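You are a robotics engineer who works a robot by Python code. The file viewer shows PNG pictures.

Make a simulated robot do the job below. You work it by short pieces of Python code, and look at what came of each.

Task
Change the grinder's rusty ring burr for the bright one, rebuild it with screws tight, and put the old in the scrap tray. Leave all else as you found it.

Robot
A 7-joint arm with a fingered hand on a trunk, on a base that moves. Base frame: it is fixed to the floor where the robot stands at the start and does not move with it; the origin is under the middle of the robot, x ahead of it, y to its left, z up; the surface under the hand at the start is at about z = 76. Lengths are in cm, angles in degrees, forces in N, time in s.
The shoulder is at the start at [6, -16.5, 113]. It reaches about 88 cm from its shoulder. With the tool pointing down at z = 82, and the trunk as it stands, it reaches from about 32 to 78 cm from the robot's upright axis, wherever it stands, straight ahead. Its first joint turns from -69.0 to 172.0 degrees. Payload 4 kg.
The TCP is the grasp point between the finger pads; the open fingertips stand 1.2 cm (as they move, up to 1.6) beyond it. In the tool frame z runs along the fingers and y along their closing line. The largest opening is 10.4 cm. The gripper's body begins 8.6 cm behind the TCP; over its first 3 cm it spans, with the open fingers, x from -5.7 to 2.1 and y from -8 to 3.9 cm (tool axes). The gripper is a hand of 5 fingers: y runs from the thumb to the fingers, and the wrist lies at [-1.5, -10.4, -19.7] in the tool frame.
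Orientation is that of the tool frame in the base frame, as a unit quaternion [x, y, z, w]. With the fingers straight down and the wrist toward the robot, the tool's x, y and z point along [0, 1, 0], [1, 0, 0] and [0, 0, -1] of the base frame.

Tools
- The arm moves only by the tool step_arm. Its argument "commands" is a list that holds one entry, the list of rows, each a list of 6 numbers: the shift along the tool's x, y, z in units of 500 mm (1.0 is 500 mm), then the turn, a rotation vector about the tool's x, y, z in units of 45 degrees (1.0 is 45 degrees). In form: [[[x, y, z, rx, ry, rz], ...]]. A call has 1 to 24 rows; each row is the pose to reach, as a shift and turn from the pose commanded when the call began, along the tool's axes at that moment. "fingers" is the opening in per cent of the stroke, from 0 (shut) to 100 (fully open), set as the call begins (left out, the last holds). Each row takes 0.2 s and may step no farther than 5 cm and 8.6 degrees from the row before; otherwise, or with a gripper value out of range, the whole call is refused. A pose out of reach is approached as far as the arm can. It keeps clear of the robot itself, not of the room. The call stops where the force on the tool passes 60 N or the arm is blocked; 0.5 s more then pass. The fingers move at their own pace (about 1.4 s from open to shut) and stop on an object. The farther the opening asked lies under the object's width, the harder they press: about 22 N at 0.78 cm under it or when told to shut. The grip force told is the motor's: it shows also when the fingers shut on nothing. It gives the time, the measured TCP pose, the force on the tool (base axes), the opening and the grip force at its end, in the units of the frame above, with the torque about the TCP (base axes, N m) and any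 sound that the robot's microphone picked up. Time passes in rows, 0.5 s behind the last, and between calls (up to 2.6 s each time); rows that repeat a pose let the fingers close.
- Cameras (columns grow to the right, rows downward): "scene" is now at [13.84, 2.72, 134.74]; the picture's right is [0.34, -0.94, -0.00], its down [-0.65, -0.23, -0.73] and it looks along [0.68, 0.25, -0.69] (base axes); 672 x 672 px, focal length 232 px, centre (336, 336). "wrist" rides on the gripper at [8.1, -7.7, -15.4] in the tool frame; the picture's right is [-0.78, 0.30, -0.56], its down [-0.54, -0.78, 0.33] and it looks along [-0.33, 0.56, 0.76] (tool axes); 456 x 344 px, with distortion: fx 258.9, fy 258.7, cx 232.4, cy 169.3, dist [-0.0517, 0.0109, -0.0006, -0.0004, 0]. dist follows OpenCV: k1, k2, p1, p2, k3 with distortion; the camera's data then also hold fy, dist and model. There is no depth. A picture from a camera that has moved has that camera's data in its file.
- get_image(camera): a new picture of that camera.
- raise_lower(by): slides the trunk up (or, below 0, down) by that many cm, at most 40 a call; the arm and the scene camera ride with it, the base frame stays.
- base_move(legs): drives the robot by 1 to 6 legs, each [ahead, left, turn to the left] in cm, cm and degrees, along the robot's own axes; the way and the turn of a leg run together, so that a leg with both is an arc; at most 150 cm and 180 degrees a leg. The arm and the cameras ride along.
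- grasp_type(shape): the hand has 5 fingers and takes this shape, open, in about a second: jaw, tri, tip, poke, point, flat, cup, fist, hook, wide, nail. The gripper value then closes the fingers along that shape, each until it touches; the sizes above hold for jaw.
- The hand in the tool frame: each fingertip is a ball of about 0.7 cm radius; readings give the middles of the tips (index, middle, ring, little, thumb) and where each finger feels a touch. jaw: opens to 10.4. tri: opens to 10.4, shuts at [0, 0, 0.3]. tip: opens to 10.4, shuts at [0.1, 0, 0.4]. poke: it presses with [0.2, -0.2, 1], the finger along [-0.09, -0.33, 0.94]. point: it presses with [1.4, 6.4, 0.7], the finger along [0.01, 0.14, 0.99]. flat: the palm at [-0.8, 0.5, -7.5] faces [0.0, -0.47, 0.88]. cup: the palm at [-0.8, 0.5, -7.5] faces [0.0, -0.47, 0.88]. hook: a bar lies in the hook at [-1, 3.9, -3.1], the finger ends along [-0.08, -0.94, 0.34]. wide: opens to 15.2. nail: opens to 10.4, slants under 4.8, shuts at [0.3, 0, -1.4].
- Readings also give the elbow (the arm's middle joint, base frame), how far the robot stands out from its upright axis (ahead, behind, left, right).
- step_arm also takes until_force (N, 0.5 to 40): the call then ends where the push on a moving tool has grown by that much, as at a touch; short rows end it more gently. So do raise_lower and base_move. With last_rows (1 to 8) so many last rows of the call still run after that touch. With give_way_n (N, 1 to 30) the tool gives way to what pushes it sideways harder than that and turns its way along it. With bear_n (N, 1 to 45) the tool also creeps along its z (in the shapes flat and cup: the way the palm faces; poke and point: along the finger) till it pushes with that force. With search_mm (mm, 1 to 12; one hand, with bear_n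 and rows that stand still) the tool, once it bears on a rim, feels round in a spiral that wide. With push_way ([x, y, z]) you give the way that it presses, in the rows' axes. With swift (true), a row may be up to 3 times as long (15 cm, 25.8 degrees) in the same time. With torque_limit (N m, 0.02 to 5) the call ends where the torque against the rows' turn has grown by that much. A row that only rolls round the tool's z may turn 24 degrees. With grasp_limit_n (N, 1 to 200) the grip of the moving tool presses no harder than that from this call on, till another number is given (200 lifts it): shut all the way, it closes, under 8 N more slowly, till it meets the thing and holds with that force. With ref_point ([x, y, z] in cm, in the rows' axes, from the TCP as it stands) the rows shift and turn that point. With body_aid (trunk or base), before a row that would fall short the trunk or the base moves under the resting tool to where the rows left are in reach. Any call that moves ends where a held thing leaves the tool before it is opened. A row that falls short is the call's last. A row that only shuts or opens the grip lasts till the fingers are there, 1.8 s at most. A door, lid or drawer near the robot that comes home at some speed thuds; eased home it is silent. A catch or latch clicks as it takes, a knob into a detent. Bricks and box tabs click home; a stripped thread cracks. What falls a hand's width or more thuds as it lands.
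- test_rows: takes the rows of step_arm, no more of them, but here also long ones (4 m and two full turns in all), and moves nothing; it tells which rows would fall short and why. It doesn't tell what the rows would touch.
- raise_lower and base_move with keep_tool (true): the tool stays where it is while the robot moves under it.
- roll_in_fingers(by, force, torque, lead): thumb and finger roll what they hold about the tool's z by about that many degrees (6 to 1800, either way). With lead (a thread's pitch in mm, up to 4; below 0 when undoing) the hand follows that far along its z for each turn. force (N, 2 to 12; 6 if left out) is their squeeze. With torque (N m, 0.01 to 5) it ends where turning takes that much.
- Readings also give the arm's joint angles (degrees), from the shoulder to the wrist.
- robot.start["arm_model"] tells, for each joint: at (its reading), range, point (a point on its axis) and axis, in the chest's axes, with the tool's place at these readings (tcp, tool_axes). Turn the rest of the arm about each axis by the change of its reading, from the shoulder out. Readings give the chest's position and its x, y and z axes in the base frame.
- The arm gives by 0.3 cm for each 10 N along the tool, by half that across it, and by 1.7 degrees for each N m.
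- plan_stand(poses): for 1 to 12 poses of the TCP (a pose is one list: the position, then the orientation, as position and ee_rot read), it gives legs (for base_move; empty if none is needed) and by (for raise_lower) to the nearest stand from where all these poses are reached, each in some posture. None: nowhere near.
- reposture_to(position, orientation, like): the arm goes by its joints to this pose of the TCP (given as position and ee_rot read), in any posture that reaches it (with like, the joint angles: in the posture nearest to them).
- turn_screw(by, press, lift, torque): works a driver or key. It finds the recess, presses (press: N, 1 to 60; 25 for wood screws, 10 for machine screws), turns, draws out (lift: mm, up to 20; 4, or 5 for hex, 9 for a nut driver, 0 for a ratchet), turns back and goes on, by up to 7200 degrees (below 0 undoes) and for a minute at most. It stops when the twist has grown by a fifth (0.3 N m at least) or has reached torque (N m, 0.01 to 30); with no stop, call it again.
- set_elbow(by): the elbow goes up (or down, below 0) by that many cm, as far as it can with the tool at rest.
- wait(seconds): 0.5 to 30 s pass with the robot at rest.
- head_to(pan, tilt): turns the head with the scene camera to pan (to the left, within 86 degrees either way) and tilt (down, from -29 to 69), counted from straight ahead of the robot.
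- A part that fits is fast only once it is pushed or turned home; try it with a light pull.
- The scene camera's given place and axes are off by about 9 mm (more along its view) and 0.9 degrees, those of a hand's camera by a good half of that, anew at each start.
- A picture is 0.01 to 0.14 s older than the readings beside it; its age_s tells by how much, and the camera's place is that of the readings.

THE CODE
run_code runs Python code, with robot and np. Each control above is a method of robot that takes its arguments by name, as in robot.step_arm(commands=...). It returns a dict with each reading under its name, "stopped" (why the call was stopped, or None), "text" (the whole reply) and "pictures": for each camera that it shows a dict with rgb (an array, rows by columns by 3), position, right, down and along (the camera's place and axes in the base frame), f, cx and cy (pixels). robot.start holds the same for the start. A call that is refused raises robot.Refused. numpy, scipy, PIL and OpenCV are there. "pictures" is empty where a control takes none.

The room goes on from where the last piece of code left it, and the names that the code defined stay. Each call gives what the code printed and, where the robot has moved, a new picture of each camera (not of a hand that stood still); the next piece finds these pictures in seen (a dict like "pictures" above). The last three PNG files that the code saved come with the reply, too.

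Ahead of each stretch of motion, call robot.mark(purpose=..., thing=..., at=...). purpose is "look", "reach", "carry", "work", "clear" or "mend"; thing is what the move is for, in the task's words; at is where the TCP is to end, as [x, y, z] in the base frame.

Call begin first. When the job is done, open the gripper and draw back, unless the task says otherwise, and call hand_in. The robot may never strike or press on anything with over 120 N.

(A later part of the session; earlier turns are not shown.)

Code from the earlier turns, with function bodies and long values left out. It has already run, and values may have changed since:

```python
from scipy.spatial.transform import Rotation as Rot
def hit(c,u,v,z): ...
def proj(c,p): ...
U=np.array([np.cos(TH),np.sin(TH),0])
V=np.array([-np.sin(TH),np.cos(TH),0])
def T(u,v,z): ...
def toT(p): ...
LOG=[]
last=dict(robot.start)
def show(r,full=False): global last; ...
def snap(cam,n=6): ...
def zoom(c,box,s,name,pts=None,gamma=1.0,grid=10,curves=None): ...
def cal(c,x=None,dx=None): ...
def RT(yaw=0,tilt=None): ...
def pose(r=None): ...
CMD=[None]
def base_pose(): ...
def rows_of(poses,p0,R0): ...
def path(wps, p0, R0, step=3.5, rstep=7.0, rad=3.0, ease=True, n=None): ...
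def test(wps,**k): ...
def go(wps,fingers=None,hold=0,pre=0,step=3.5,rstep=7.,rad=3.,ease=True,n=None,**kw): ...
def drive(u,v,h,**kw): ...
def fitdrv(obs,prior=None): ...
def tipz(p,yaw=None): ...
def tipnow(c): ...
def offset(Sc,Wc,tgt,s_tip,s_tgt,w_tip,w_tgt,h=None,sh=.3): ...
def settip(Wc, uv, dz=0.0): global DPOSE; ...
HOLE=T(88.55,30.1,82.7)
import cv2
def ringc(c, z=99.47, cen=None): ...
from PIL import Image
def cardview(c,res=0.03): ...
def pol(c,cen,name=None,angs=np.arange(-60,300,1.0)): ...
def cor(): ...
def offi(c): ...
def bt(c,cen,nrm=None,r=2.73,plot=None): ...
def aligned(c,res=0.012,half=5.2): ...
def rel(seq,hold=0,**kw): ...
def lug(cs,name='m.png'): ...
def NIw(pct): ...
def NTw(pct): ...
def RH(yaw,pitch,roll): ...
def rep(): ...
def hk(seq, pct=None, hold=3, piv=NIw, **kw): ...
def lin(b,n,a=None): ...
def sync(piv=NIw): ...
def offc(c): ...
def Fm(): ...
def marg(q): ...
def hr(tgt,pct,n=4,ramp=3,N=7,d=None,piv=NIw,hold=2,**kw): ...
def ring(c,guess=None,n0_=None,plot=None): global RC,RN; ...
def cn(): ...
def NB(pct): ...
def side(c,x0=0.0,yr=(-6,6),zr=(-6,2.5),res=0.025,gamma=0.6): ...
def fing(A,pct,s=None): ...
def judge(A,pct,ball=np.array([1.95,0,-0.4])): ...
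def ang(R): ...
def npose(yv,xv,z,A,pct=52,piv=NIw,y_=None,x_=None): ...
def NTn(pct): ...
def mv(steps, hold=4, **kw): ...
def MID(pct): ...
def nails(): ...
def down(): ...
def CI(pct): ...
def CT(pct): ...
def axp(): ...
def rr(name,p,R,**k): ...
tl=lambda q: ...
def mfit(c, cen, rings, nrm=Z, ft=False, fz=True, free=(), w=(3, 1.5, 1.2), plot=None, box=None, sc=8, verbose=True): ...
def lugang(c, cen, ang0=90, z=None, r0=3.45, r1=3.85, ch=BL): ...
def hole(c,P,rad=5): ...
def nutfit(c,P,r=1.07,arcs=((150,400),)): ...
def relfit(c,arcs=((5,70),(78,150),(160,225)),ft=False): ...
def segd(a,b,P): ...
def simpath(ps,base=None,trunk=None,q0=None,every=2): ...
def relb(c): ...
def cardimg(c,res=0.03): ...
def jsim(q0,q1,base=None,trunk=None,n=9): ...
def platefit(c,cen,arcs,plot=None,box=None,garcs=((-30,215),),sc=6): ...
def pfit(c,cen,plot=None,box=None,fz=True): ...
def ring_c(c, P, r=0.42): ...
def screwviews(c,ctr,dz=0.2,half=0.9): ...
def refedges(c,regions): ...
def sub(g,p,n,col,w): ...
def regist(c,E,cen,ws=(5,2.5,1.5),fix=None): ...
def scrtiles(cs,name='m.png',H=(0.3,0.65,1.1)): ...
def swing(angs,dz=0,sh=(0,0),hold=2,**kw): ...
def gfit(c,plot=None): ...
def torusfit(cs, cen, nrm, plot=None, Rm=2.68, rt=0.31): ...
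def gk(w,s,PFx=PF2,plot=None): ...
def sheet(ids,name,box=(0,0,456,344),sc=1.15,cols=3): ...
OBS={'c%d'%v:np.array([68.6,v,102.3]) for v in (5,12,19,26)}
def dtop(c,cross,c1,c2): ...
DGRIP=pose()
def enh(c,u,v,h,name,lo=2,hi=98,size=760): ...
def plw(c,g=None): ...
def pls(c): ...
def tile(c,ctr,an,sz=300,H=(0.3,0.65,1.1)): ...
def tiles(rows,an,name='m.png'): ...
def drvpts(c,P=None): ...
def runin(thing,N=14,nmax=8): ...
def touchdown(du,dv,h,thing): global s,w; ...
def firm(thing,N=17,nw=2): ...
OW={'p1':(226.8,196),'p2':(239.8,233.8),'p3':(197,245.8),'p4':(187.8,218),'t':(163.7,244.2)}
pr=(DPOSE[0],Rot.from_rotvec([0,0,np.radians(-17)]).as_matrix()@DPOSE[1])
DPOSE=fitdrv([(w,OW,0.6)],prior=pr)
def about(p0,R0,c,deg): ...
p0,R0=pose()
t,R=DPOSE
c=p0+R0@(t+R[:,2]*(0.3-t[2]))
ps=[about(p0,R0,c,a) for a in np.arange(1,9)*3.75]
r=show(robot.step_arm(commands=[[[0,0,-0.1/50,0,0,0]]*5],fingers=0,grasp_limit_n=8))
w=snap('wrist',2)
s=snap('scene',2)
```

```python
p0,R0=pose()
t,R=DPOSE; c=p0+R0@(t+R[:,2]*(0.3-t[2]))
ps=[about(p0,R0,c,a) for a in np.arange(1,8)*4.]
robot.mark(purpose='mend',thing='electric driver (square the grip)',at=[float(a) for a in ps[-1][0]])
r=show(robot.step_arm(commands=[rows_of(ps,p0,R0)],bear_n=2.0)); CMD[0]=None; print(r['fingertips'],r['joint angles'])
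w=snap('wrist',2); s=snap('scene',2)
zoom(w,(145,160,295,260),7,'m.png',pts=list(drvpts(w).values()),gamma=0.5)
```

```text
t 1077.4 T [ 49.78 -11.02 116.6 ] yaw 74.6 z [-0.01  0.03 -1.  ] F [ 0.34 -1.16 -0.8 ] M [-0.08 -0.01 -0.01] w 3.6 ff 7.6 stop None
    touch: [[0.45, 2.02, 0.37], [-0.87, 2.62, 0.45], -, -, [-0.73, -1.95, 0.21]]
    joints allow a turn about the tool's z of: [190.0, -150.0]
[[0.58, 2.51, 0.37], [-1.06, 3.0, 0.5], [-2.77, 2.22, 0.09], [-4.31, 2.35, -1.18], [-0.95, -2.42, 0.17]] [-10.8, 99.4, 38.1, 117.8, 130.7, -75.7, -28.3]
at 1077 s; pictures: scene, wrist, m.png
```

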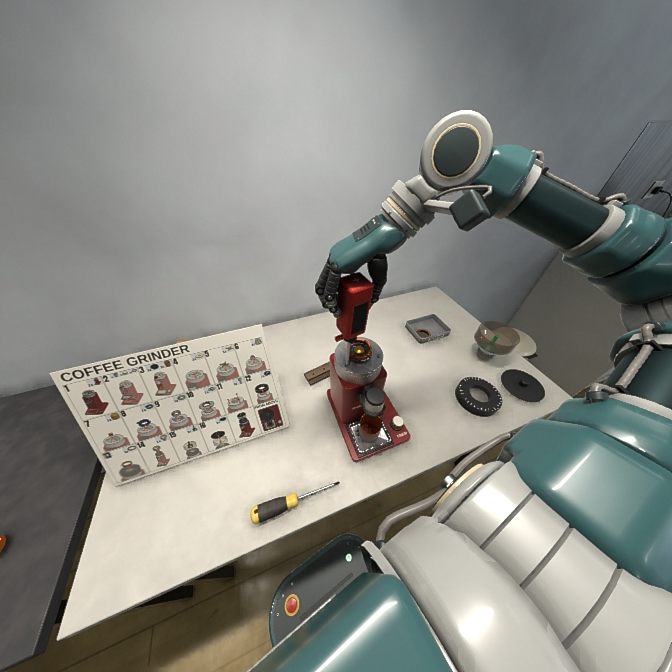

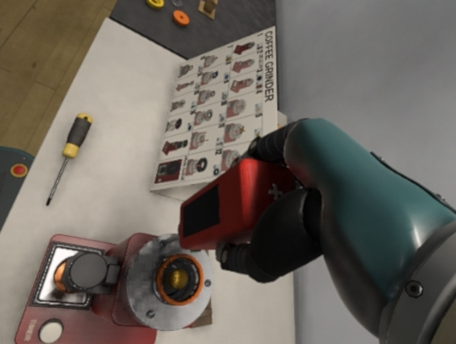

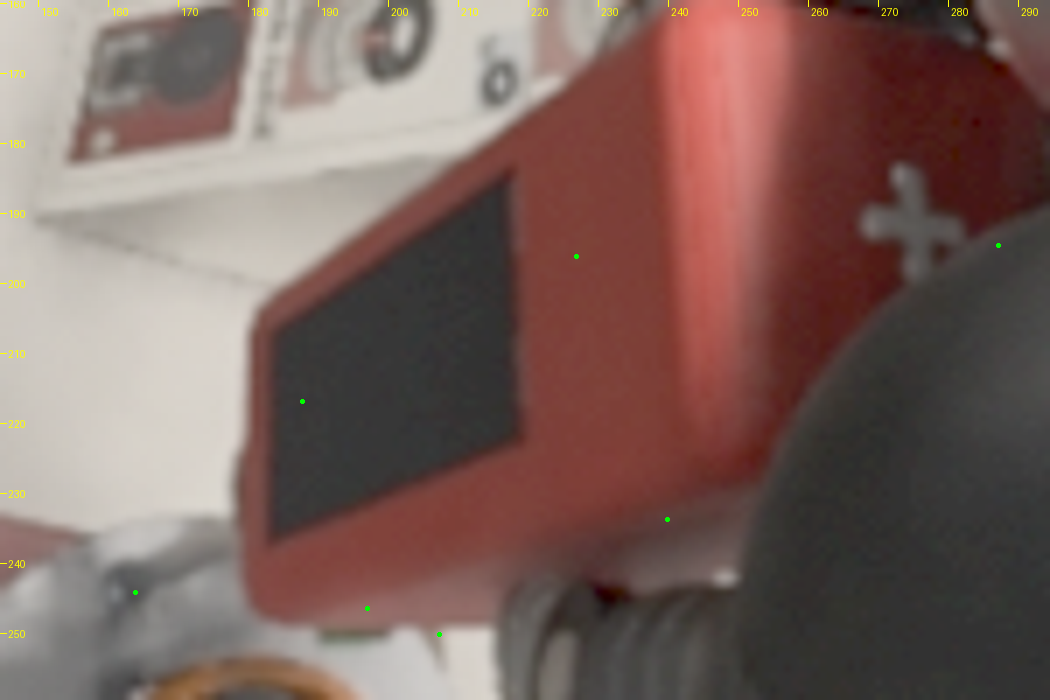

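```python
r=show(robot.step_arm(commands=[[[0,0,0,0,0,0]]],fingers=0,grasp_limit_n=15)); CMD[0]=None
p0,R0=pose()
pe=T(50.3,-10.6,124.5)
robot.mark(purpose='carry',thing='electric driver (back to its holder)',at=[float(a) for a in T(88.3,30.5,93.2)])
go([(p0+[0,0,1.5],R0),(pe,RT(17))],step=2.0,rad=0.8)
print(last['fingertips'],last['joint angles'])
w=snap('wrist',6); s=snap('scene',6)
pl=plw(w); ps_=pls(s); print(toT(pl),toT(ps_))
Image.fromarray(np.vstack([np.hstack([tile(c,p,a,300) for a in (119.6,-0.4,-120.4)]) for c,p in ((w,pl),(s,ps_),(LOG[37],plw(LOG[37])),(LOG[36],pls(LOG[36])))])).save('n.png')
zoom(w,(145,160,295,260),7,'m.png',pts=list(drvpts(w).values()),gamma=0.5)
gk(w,s)
```

```text
t 1078.0 T [ 49.85 -10.91 116.51] yaw 74.6 z [-0.01  0.03 -1.  ] F [ 0.25  0.77 -1.3 ] M [ 0.03 -0.01 -0.02] w 3.53 ff 14.8 stop None
    mean force: [-0.15, -0.7, -1.11]
    touch: [[0.54, 2.09, 0.42], [-0.79, 2.72, 0.51], -, -, [-1.05, -1.82, 0.11]]
    joints allow a turn about the tool's z of: [190.0, -150.0]
t 1080.7 T [ 50.29 -10.48 124.49] yaw 17.1 z [ 0.   -0.01 -1.  ] F [ 0.03  0.54 -2.9 ] M [-0.03  0.03  0.02] w 3.48 ff 15.1 stop None
    touch: [[0.61, 2.1, 0.4], [-0.84, 2.68, 0.5], -, -, [-1.19, -1.83, 0.05]]
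    joints allow a turn about the tool's z of: [110.0, -150.0]
[[0.75, 2.46, 0.41], [-0.92, 3.18, 0.44], [-2.77, 2.22, 0.09], [-4.31, 2.35, -1.18], [-1.39, -2.25, 0.08]] [3.9, 113.2, 38.5, 124.2, 110.6, -79.0, 39.9]
[ 53.04 -14.94  99.46] [ 52.94 -14.84  99.82]
gasket [ 41.74  -4.29 138.51] normal tilt [ 46.9 -30.7] tube 0.02 res 0.000
gasket [ 53.76 -15.16 100.51] normal tilt [-2.3  0.3] tube 0.38 res 0.059
  wrist [19.92 22.37  1.76] ray [ 0.84  0.31 -1.  ]  scene [0.02 0.13 1.76] ray [ 0.79 -0.43 -1.  ]
at 1081 s; pictures: scene, wrist, n.png, m.png
```

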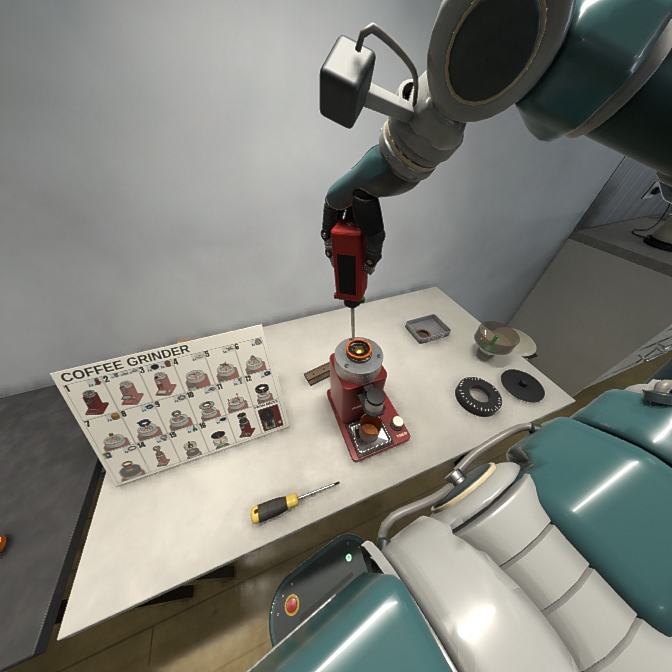

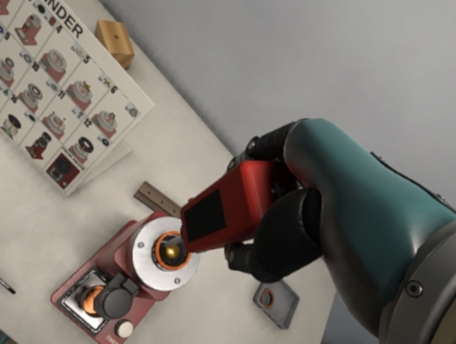

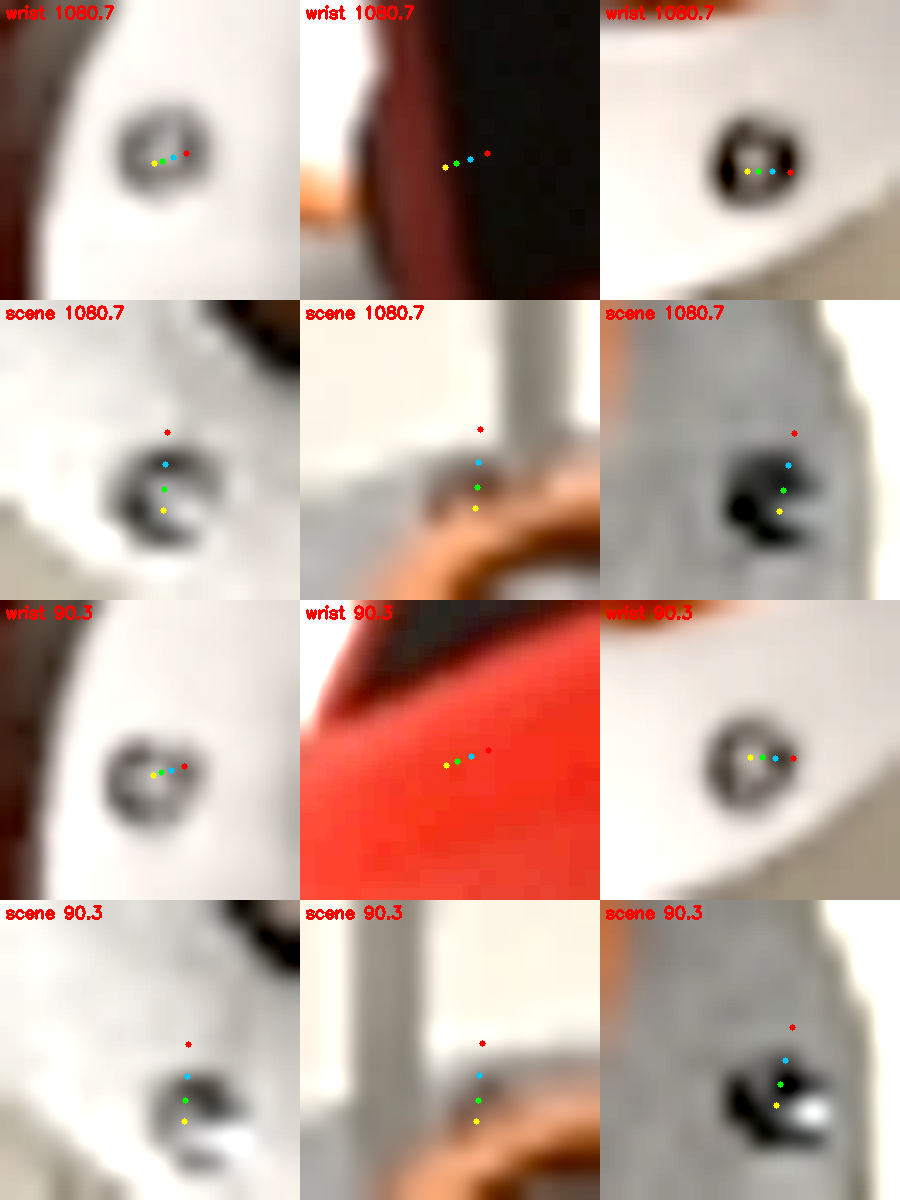

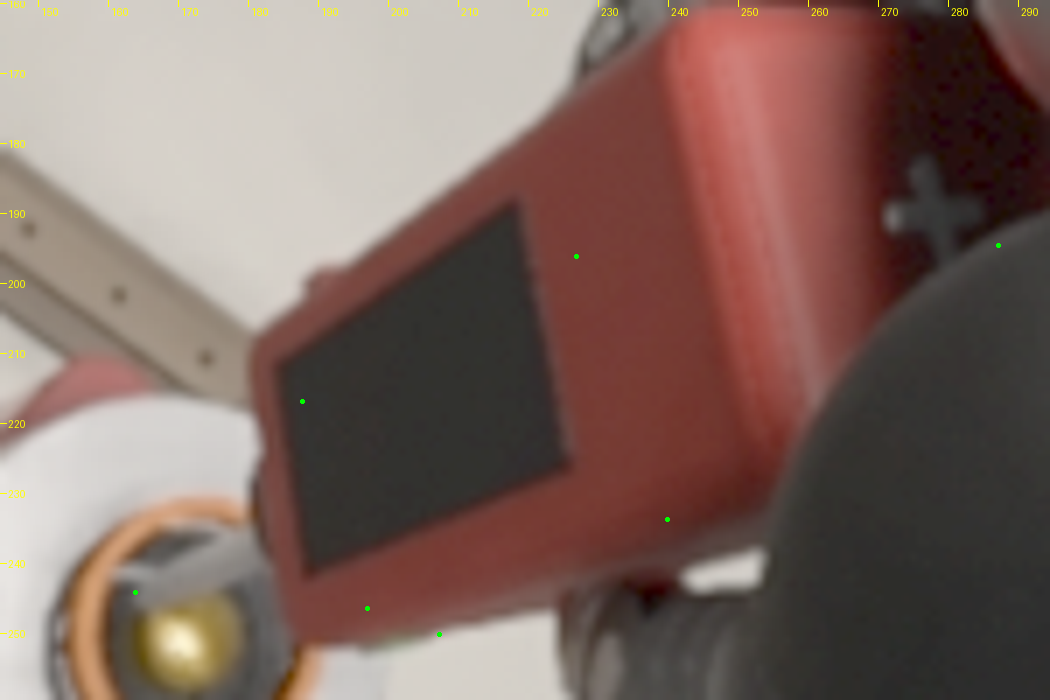

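```python
def align(ref,c,box,mask=None,sc=6):
    def cr(x): return cv2.resize(x['rgb'][box[1]:box[3],box[0]:box[2]].astype(np.float32),None,fx=sc,fy=sc,interpolation=cv2.INTER_CUBIC)
    A,B=cr(ref),cr(c)
    ga=cv2.GaussianBlur(A[...,0]-A[...,1]*1.0,(0,0),3); gb=cv2.GaussianBlur(B[...,0]-B[...,1]*1.0,(0,0),3)
    M=np.eye(2,3,dtype=np.float32)
    sh,_=cv2.phaseCorrelate(ga,gb); M[0,2],M[1,2]=sh
    m=np.ones(ga.shape,np.uint8)
    for b in mask or []: m[max(0,(b[1]-box[1])*sc):(b[3]-box[1])*sc,max(0,(b[0]-box[0])*sc):(b[2]-box[0])*sc]=0
    cc,M=cv2.findTransformECC(ga,gb,M,cv2.MOTION_AFFINE,(3,200,1e-6),m,1); print(cc,M)
    B2=cv2.warpAffine(B,M,(A.shape[1],A.shape[0]),flags=cv2.INTER_CUBIC|cv2.WARP_INVERSE_MAP)
    return A,B2
A,B=align(LOG[36],s,(320,325,415,465),mask=[(335,320,385,365)],sc=10)
A=A[:650,:750];B=B[:650,:750]
def gridl(I):
    I=I.clip(0,255).astype(np.uint8).copy()
    for k in range(0,I.shape[0],50): I[k,::4]=(0,255,255)
    for k in range(0,I.shape[1],50): I[::4,k]=(0,255,255)
    return I
D=np.dstack([A.mean(2),B.mean(2),B.mean(2)])
Image.fromarray(np.hstack([gridl(A),gridl(B)])).save('m.png'); Image.fromarray(((D/255).clip(0,1)**0.8*255).astype(np.uint8)).resize((1125,975)).save('n.png')
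```

```text
0.9943463216546767 [[  1.     0.01 -24.94]
 [ -0.01   1.    -5.97]]
at 1081 s; pictures: m.png, n.png
```

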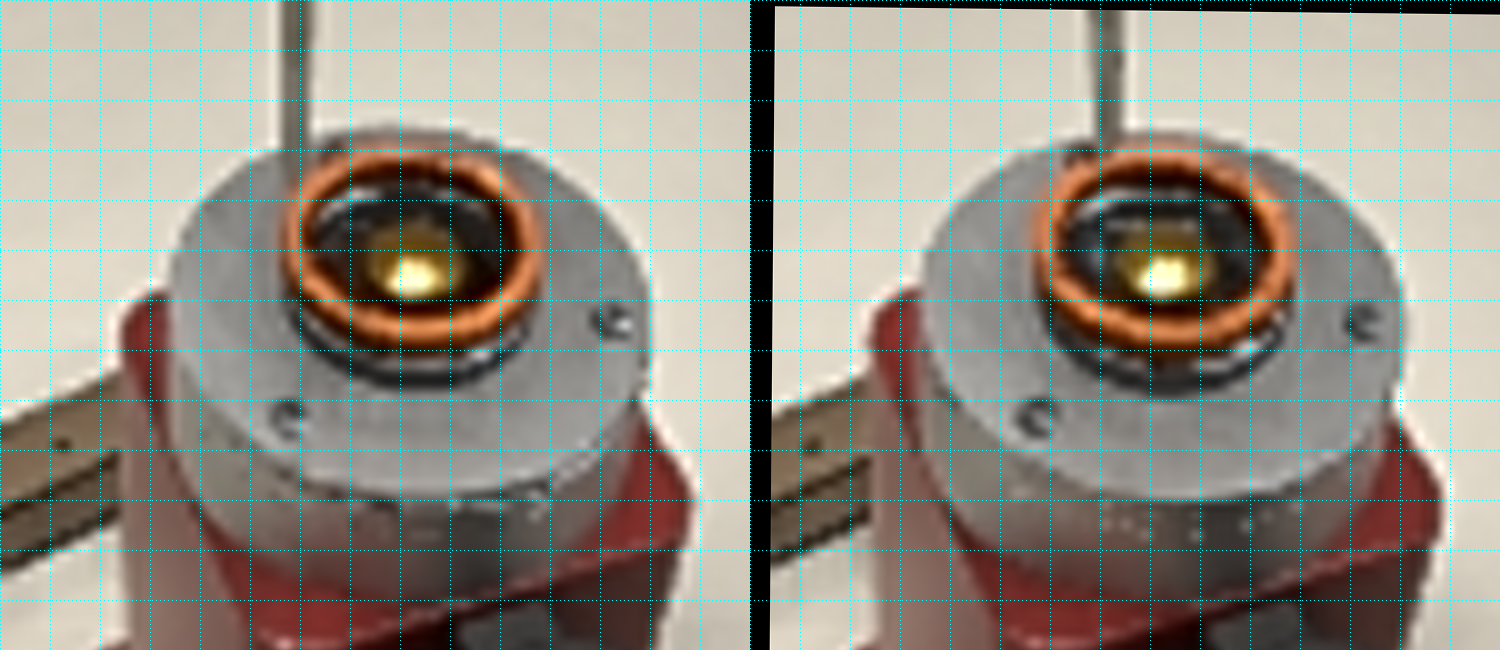

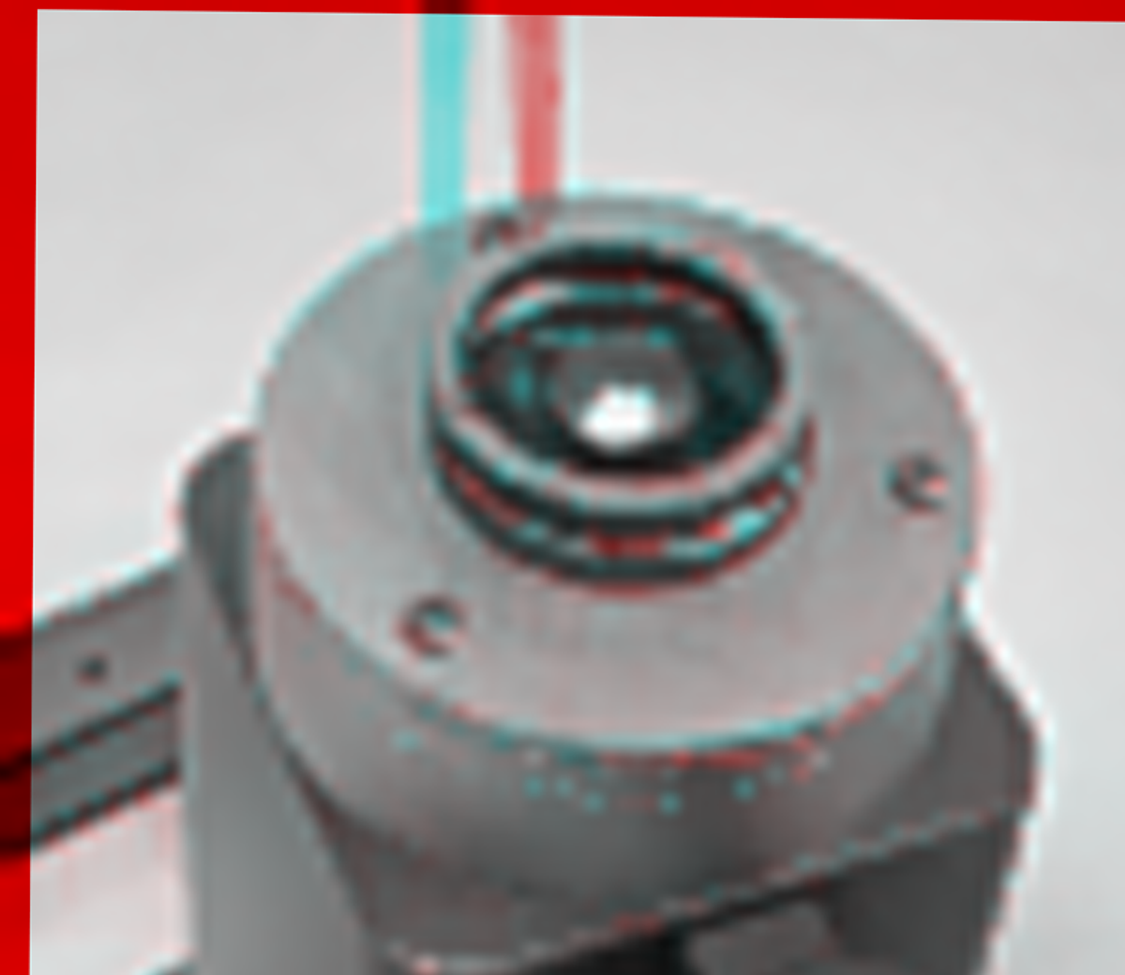

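```python
OW={'p1':(218.7,187.6),'p2':(225.7,226),'p3':(188.3,242),'p4':(183.8,211.7),'x':(278,190),'t':(163.2,244.8)}
pr=(DPOSE[0],Rot.from_rotvec([0,0,np.radians(12)]).as_matrix()@DPOSE[1])
DPOSE=fitdrv([(w,OW,0.6)],prior=pr)
print(toT(HOLE) if np.array(HOLE)[0]<80 else HOLE, DGRIP)
for i in (31,32,33,87,89,90)+tuple(range(364,378)): print(i,LOG[i]['cam'],LOG[i]['rd']['clock'],toT(LOG[i]['tcp']),ang(LOG[i]['R']),LOG[i]['rd']['joint angles'],LOG[i]['rd']['gripper_width'],LOG[i]['rd']['robot x, y, heading'])
```

```text
driver top [ 0.1   0.38 -5.38] rot [  2.2   -3.2  -32.63] tip [-1.3  -0.08 16.65] rms 0.44
[88.55 30.1  82.7 ] (array([ 66.84,  65.53, 103.13]), array([[ 0.01,  1.  ,  0.  ],
       [ 1.  , -0.01,  0.  ],
       [ 0.  ,  0.  , -1.  ]]))
31 scene 79.0 [ 88.59  30.29 101.48] [-25.95   0.16  -0.16] [-53.0, 138.5, 28.2, 77.6, 85.9, -63.6, 96.0] 7.83 [1.42, 26.36, 64.3]
32 wrist 79.0 [ 88.59  30.29 101.48] [-25.95   0.16  -0.16] [-53.0, 138.5, 28.2, 77.6, 85.9, -63.6, 96.0] 7.83 [1.42, 26.36, 64.3]
33 wrist 82.7 [88.82 30.26 94.19] [-25.95   0.08  -0.24] [-61.4, 139.3, 27.3, 76.3, 82.2, -57.3, 102.0] 3.28 [1.42, 26.36, 64.3]
87 wrist 337.7 [ 88.28  30.35 102.09] [-20.16  -1.62  -3.66] [-49.2, 134.4, 27.9, 84.0, 79.8, -59.4, 96.5] 3.23 [1.4, 26.72, 63.9]
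89 wrist 341.8 [88.38 30.45 93.87] [-20.16  -1.62  -3.66] [-58.7, 135.5, 26.8, 83.2, 73.5, -53.0, 105.4] 3.24 [1.4, 26.72, 63.9]
90 wrist 346.8 [ 66.07  29.89 112.17] [34.9  -0.03  0.11] [-9.8, 108.5, 26.7, 125.2, 86.2, -67.1, 50.5] 7.32 [1.4, 26.72, 63.9]
364 scene 946.0 [ 53.37 -14.98 102.16] [37.52 -0.33 -0.08] [-17.3, 87.0, 44.3, 127.1, 97.8, -76.4, 10.3] 6.53 [5.83, 9.26, 34.8]
365 wrist 947.3 [ 53.31 -15.05 101.45] [37.52 -0.36  0.03] [-17.6, 86.0, 43.8, 127.9, 96.7, -76.1, 10.3] 6.53 [5.83, 9.26, 34.8]
366 scene 947.3 [ 53.31 -15.05 101.45] [37.52 -0.36  0.03] [-17.6, 86.0, 43.8, 127.9, 96.7, -76.1, 10.3] 6.53 [5.83, 9.26, 34.8]
367 wrist 949.4 [ 52.88 -14.99 101.93] [52.99  0.34  0.04] [-16.9, 88.0, 42.1, 122.5, 108.0, -76.0, -8.9] 7.8 [5.83, 9.26, 34.8]
368 wrist 952.0 [ 53.13 -14.89 102.2 ] [52.99  0.35 -0.08] [-16.8, 88.6, 42.1, 122.2, 108.4, -75.7, -8.7] 5.48 [5.83, 9.26, 34.8]
369 scene 952.0 [ 53.13 -14.89 102.2 ] [52.99  0.35 -0.08] [-16.8, 88.6, 42.1, 122.2, 108.4, -75.7, -8.7] 5.48 [5.83, 9.26, 34.8]
370 wrist 954.9 [ 53.11 -14.92 104.62] [52.99  0.23  0.02] [-15.0, 91.2, 43.1, 120.3, 111.4, -77.1, -8.4] 7.45 [5.83, 9.26, 34.8]
371 scene 954.9 [ 53.11 -14.92 104.62] [52.99  0.23  0.02] [-15.0, 91.2, 43.1, 120.3, 111.4, -77.1, -8.4] 7.45 [5.83, 9.26, 34.8]
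372 wrist 965.2 [ 88.96  30.46 101.5 ] [-26.03  -0.08  -0.08] [-55.7, 134.1, 35.2, 76.0, 81.2, -68.2, 94.2] 7.82 [1.13, 25.91, 65.5]
373 scene 965.2 [ 88.96  30.46 101.5 ] [-26.03  -0.08  -0.08] [-55.7, 134.1, 35.2, 76.0, 81.2, -68.2, 94.2] 7.82 [1.13, 25.91, 65.5]
374 wrist 970.3 [88.21 30.74 94.26] [-26.11  -0.08   0.08] [-62.9, 135.1, 33.8, 76.9, 77.7, -62.6, 101.7] 3.74 [1.13, 25.91, 65.5]
375 wrist 972.6 [ 88.43  30.68 103.13] [-26.11  -0.    -0.  ] [-54.4, 133.8, 36.8, 76.8, 81.1, -70.8, 93.7] 3.44 [1.13, 25.91, 65.5]
376 scene 972.6 [ 88.43  30.68 103.13] [-26.11  -0.    -0.  ] [-54.4, 133.8, 36.8, 76.8, 81.1, -70.8, 93.7] 3.44 [1.13, 25.91, 65.5]
377 wrist 979.5 [ 50.72 -10.77 119.6 ] [17.16  0.13 -1.44] [-9.8, 103.3, 49.2, 129.3, 102.0, -81.7, 43.0] 3.42 [5.44, 9.32, 34.8]
at 1081 s; pictures: none, as the robot has not moved
```

```python
print([ (j['range']) for j in robot.start['arm_model']['joints']] if 'joints' in robot.start['arm_model'] else robot.start['arm_model'])
print(OBS.keys())
tw=-np.degrees(Rot.from_matrix(DPOSE[1]).as_rotvec()[2])
HB=T(*HOLE) if np.array(HOLE)[0]>80 else HOLE
pH,RH_=tipz(HB+[0,0,1.5],-42+tw); print(toT(pH),ang(RH_))
```

```text
{'at': [-9.87, 132.0, 34.47, 112.42, 109.98, -62.35, 45.61], 'range': [[-66.0, 170.0], [-23.0, 147.0], [-147.0, 147.0], [2.0, 144.0], [-164.0, 164.0], [-115.0, 115.0], [-172.0, 172.0]], 'point': [[5.83, -9.17, 0.03], [5.83, -16.17, 0.05], [6.99, -23.73, 6.79], [11.46, -40.62, 23.08], [20.27, -35.21, 24.52], [37.1, -21.42, 24.53], [40.42, -21.44, 20.14]], 'axis': [[0.0, -1.0, 0.0029], [-0.9855, 0.0005, 0.1699], [0.1137, -0.7413, 0.6615], [-0.4537, 0.5536, 0.6983], [0.7737, 0.6335, 0.0004], [0.5706, -0.6971, 0.434], [0.6028, -0.0033, -0.7979]], 'slides': [False, False, False, False, False, False, False],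 'tcp': [47.57, -20.01, 4.81], 'tool_axes': [[-0.0007, 1.0, -0.0046], [1.0, 0.0007, 0.0013], [0.0013, -0.0046, -1.0]]}
dict_keys(['c5', 'c12', 'c19', 'c26', 'nut'])
[ 88.52  30.46 100.9 ] [-42.05  -1.19  -3.64]
at 1081 s; pictures: none, as the robot has not moved
```

```python
wpsH=[(T(76,30.2,124.5),RT(0)),(T(86,30.4,118),RT(-28)),(pH+[0,0,5],RH_),(pH,RH_)]
ps=path(wpsH,T(56.5,29.4,124.5),RT(46),3.5,7.,3.)
q=simpath(ps+[(pH-[0,0,4],RH_),(pH-[0,0,8],RH_)],base=(12.6,23.3,40),trunk=118.7,every=3); print(len(ps))
```

```text
[ 57.8  29.5 124.5] e 0.0 [  4. 113.  37. 122. 108. -80.  41.] el [ 48.  -9. 133.] wr [ 51.  21. 144.] cam [ 46.  30. 141.] {'c5': 39.3, 'c12': 41.1, 'c19': 43.0, 'c26': 44.9, 'nut': 32.1}
[ 65.8  29.8 124.5] e 0.0 [ -3. 120.  33. 112. 101. -78.  52.] el [ 48.  -6. 137.] wr [ 57.  24. 144.] cam [ 55.  34. 141.] {'c5': 40.8, 'c12': 41.5, 'c19': 42.3, 'c26': 43.3, 'nut': 36.2}
[ 74.3  30.1 124.4] e 0.0 [-14. 130.  30.  98.  97. -77.  64.] el [ 49.  -0. 140.] wr [ 64.  28. 144.] cam [ 65.  38. 141.] {'c5': 42.0, 'c12': 41.7, 'c19': 41.7, 'c26': 41.9, 'nut': 41.1}
[ 81.7  30.3 120.8] e 0.0 [-27. 138.  27.  84.  96. -76.  77.] el [ 52.   6. 141.] wr [ 71.  32. 141.] cam [ 76.  41. 137.] {'c5': 41.0, 'c12': 39.7, 'c19': 38.8, 'c26': 38.3, 'nut': 44.3}
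[ 86.8  30.4 114.1] e 0.0 [-40. 142.  25.  73.  96. -75.  91.] el [ 55.  12. 139.] wr [ 77.  35. 134.] cam [ 84.  42. 130.] {'c5': 38.0, 'c12': 35.7, 'c19': 33.9, 'c26': 32.8, 'nut': 45.2}
[ 88.5  30.5 104.2] e 0.0 [-51. 143.  23.  73.  94. -69. 107.] el [ 57.  14. 135.] wr [ 79.  36. 124.] cam [ 87.  42. 121.] {'c5': 33.4, 'c12': 29.9, 'c19': 27.0, 'c26': 24.8, 'nut': 44.1}
[88.5 30.5 96.9] e 0.0 [-59. 144.  22.  73.  91. -63. 114.] el [ 59.  16. 132.] wr [ 79.  36. 116.] cam [ 87.  42. 114.] {'c5': 29.9, 'c12': 25.6, 'c19': 21.9, 'c26': 19.0, 'nut': 43.0}
[88.5 30.5 92.9] e 0.0 [-63. 144.  22.  72.  89. -60. 117.] el [ 60.  17. 130.] wr [ 79.  36. 112.] cam [ 87.  42. 110.] {'c5': 28.1, 'c12': 23.4, 'c19': 19.2, 'c26': 16.0, 'nut': 42.5}
18
at 1081 s; pictures: none, as the robot has not moved
```

```python
robot.mark(purpose='carry',thing='electric driver (back to its holder)',at=[float(a) for a in pH-[0,0,7.9]])
drive(12.8,23.5,40); print(last['fingertips'])
test(wpsH+[(pH-[0,0,8],RH_)])
```

```text
t 1083.1 T [ 56.98  29.64 124.44] yaw 47.0 z [ 0.01 -0.   -1.  ] F [-0.4  -0.14 -3.6 ] M [-0.01  0.03  0.05] w 3.48 ff 15.3 stop None
    touch: [[0.66, 2.15, 0.38], [-0.83, 2.67, 0.43], -, -, [-1.2, -1.87, 0.11]]
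base [12.75 23.99] 39.4
[[0.75, 2.46, 0.41], [-0.92, 3.18, 0.44], [-2.77, 2.22, 0.09], [-4.31, 2.35, -1.18], [-1.39, -2.25, 0.08]]
20 every row is in reach
fingertips at the last pose, as now bent (base frame): [[69.6, 65.5, 92.6], [69.8, 63.7, 92.4], [68.3, 62.2, 92.7], [67.9, 60.7, 93.9], [64.5, 64.8, 92.7]]
at 1083 s; pictures: scene, wrist
```

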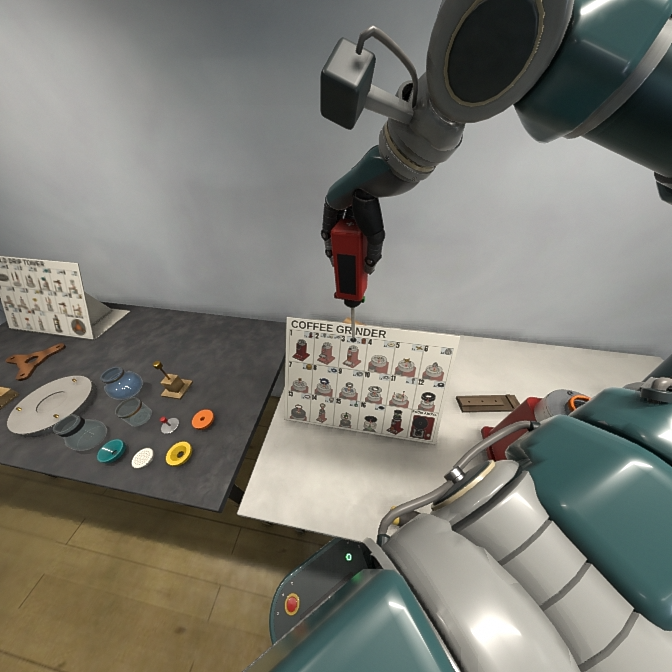

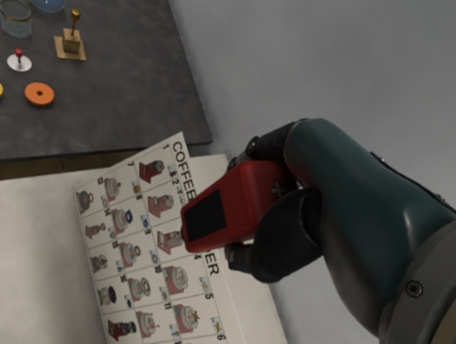

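```python
go(wpsH,hold=1)
print(last['fingertips'],last['joint angles'])
w=snap('wrist',6)
zoom(w,(130,170,295,280),8,'m.png',pts=list(drvpts(w).values())+[proj(cal(w),HB)],gamma=0.7)
zoom(LOG[87],(130,170,295,280),8,'n.png',pts=[proj(cal(LOG[87]),HB)],gamma=0.7)
```

```text
t 1087.5 T [ 88.27  30.76 100.87] yaw -42.0 z [ 0.06  0.03 -1.  ] F [-0.09  0.04 -2.9 ] M [-0.02 -0.05  0.01] w 3.47 ff 14.7 stop None
    touch: [[0.63, 2.13, 0.37], [-0.8, 2.75, 0.51], -, -, [-1.23, -1.77, 0.17]]
    joints allow a turn about the tool's z of: [30.0, -140.0]
[[0.75, 2.46, 0.41], [-0.92, 3.18, 0.44], [-2.77, 2.22, 0.09], [-4.31, 2.35, -1.18], [-1.55, -2.15, 0.13]] [-56.4, 138.7, 32.7, 77.0, 83.4, -73.4, 113.0]
at 1088 s; pictures: scene, wrist, m.png, n.png
```

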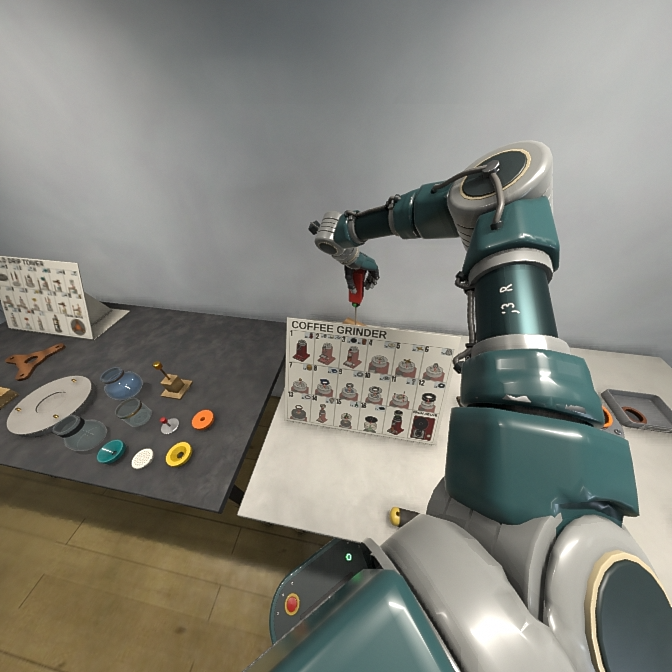

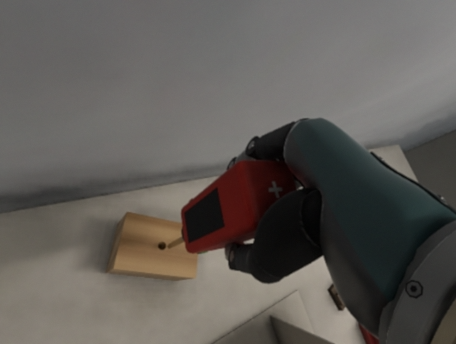

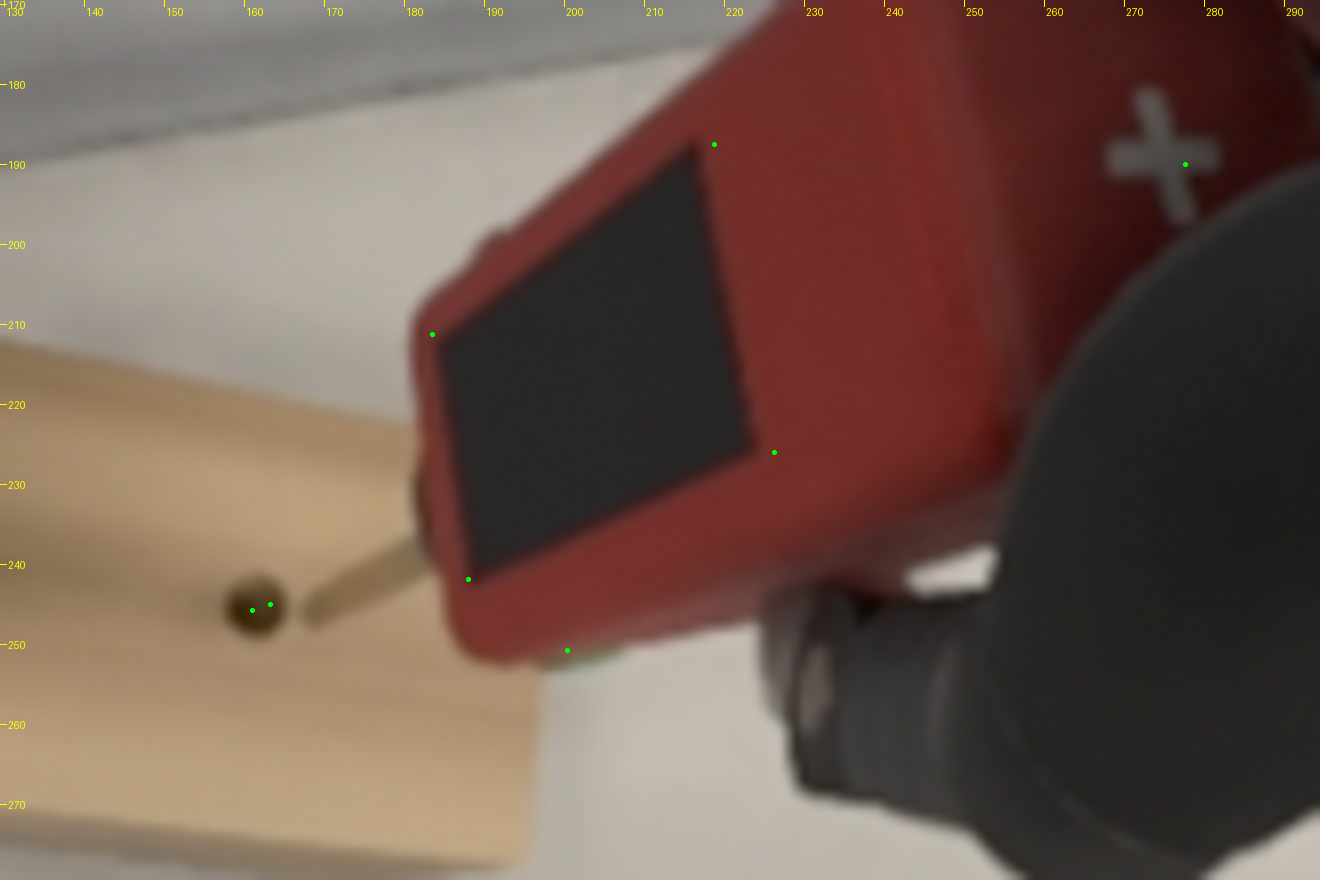

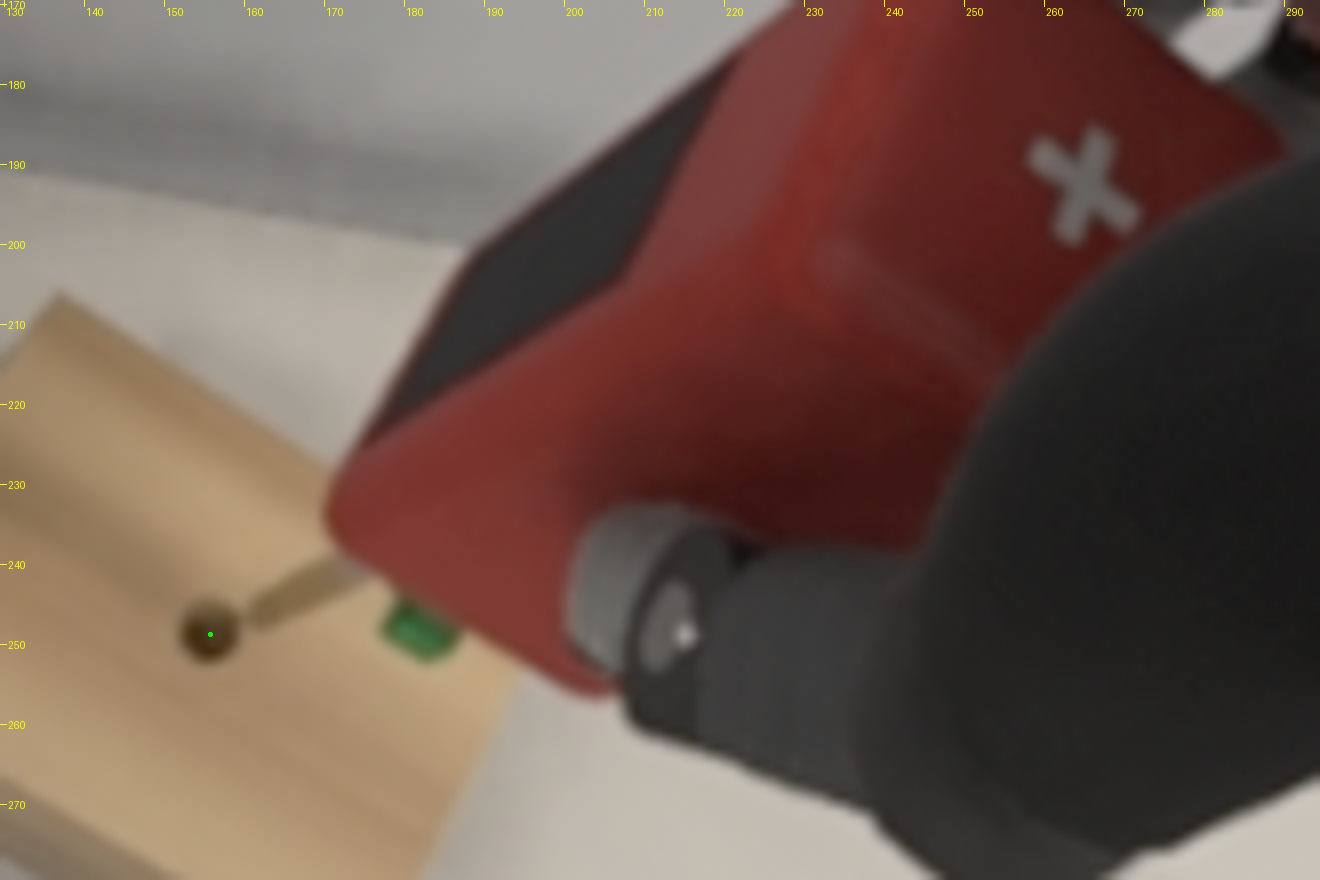

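```python
OW={'p1':(216.7,186.5),'p2':(224,225.6),'p3':(188.6,242.8),'p4':(184,212.3),'x':(275,189),'t':(167.0,246.8)}
DPOSE=fitdrv([(w,OW,0.6)],prior=DPOSE)
settip(w,(167.0,246.8))
t,R=DPOSE; print('axis in table',toT(w['R']@R[:,2]),'tip',toT(tipnow(w)))
hh=hit(cal(w),161.4,245.2,82.7); print('hole',toT(hh))
x=offset(None,w,HB,None,None,(167.0,246.8),(161.4,245.2),h=tipnow(w)[2]-82.7,sh=.1)
tw=-np.degrees(Rot.from_matrix(DPOSE[1]).as_rotvec()[2])
tg=tipnow(w)-x[0]*U-x[1]*V; tg[2]=82.7+0.6
p1,R1=tipz(tg,-42+tw); print(toT(p1),ang(R1), toT(base_pose()[0]-w['tcp']))
```

```text
driver top [ 0.36  0.29 -5.44] rot [  2.62  -5.17 -31.87] tip [-1.8  -0.12 16.53] rms 0.37
tip in hand [-1.8  -0.1  16.53]
axis in table [-0.02 -0.03 -1.  ] tip [88.04 30.   84.26]
hole [88.61 30.04 82.7 ]
tip - target [-0.5  -0.13  1.56] res [ 0. -0.  0.]
[88.51 30.38 99.93] [-42.08  -1.    -5.62] [ 0.25 -0.3   0.03]
at 1088 s; pictures: none, as the robot has not moved
```

```python
p1c=p1+(base_pose()[0]-w['tcp'])
go([(p1c,R1)],n=4)
w=snap('wrist',4)
zoom(w,(145,225,195,265),20,'m.png',pts=[drvpts(w)['t']],gamma=0.8,grid=5)
```

```text
t 1088.9 T [88.62 30.33 99.97] yaw -42.2 z [ 0.08  0.06 -0.99] F [-0.13 -0.05 -3.9 ] M [0.02 0.04 0.01] w 3.47 ff 15.3 stop None
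    touch: [[0.52, 2.09, 0.29], [-0.74, 2.65, 0.52], -, -, [-1.14, -1.78, 0.12]]
    joints allow a turn about the tool's z of: [30.0, -80.0]
at 1089 s; pictures: scene, wrist, m.png
```

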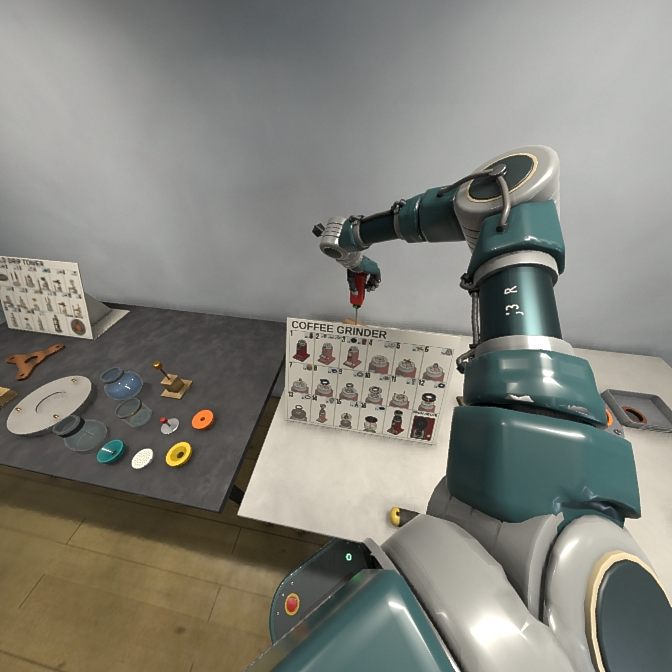

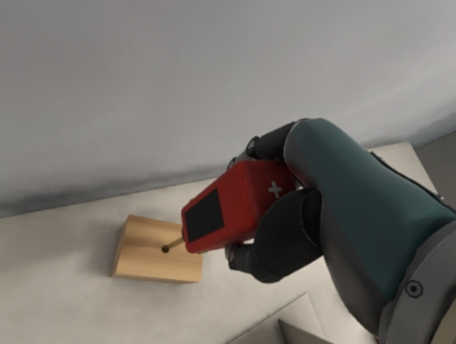

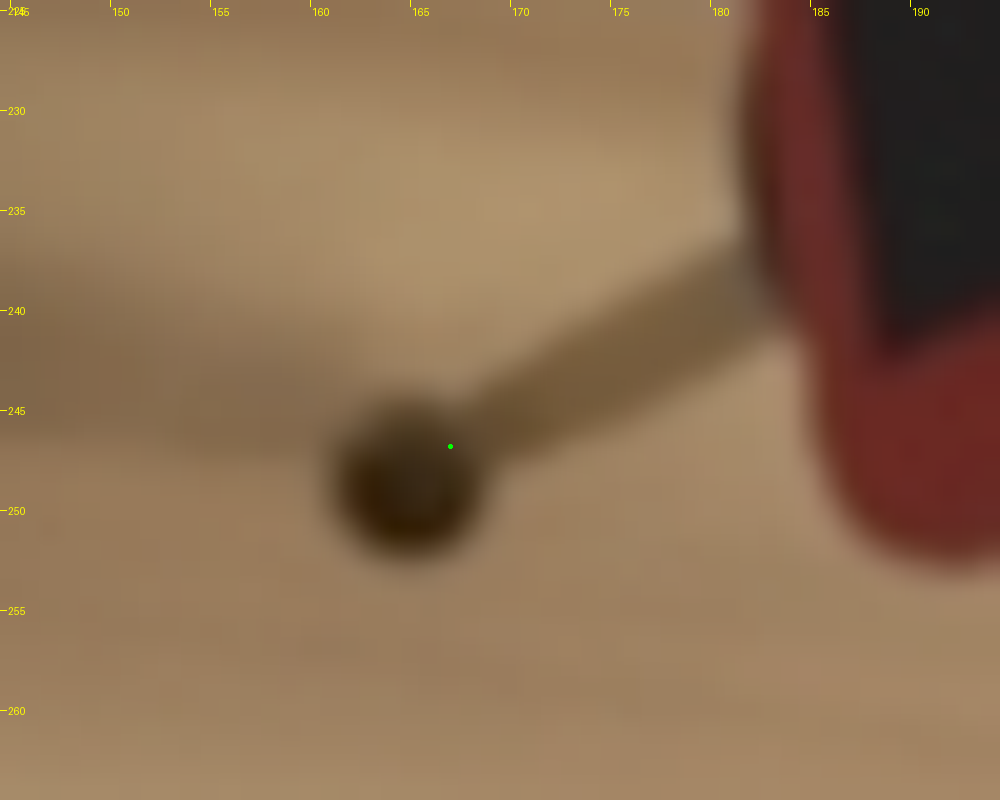

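```python
p0,R0=base_pose()
x=offset(None,w,HB,None,None,(167.0,246.8),(165.0,248.4),h=0.7,sh=.1)
d=-x[0]*U-x[1]*V
zs=[0.3,0.7,1.2,1.7,2.2,2.7,3.2,3.7,4.2,4.7,5.2,5.7,6.1,6.4,6.65,6.9,7.1,7.3,7.5,7.7,7.9]
ps=[(p0+d-[0,0,z],R0) for z in zs]
r=show(robot.step_arm(commands=[rows_of(ps,p0,R0)],until_force=3.5)); CMD[0]=None
print(r['fingertips'])
w=snap('wrist',3)
zoom(w,(130,170,295,280),6,'m.png',pts=list(drvpts(w).values()),gamma=0.7)
zoom(LOG[374],(130,170,295,280),6,'n.png',gamma=0.7)
```

```text
tip - target [ 0.07 -0.08  0.7 ] res [-0.  0. -0.]
t 1093.1 T [88.78 30.18 93.07] yaw -42.2 z [ 0.08  0.06 -0.99] F [-0.5   0.35 -1.7 ] M [0.01 0.06 0.04] w 3.47 ff 14.7 stop stopped in row 19: the force on the tool changed by as much as was asked; the commanded pose now lies on the row's line, as far along as the tool got
    touch: [[0.59, 2.1, 0.46], [-0.83, 2.69, 0.49], -, -, [-1.11, -1.83, 0.08]]
    joints allow a turn about the tool's z of: [10.0, -70.0]
    stopped in row 19: the force on the tool changed by as much as was asked; the commanded pose now lies on the row's line, as far along as the tool got
[[0.79, 2.36, 0.4], [-0.92, 3.18, 0.44], [-2.77, 2.22, 0.09], [-4.31, 2.35, -1.18], [-1.48, -2.25, -0.01]]
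at 1093 s; pictures: scene, wrist, m.png, n.png
```

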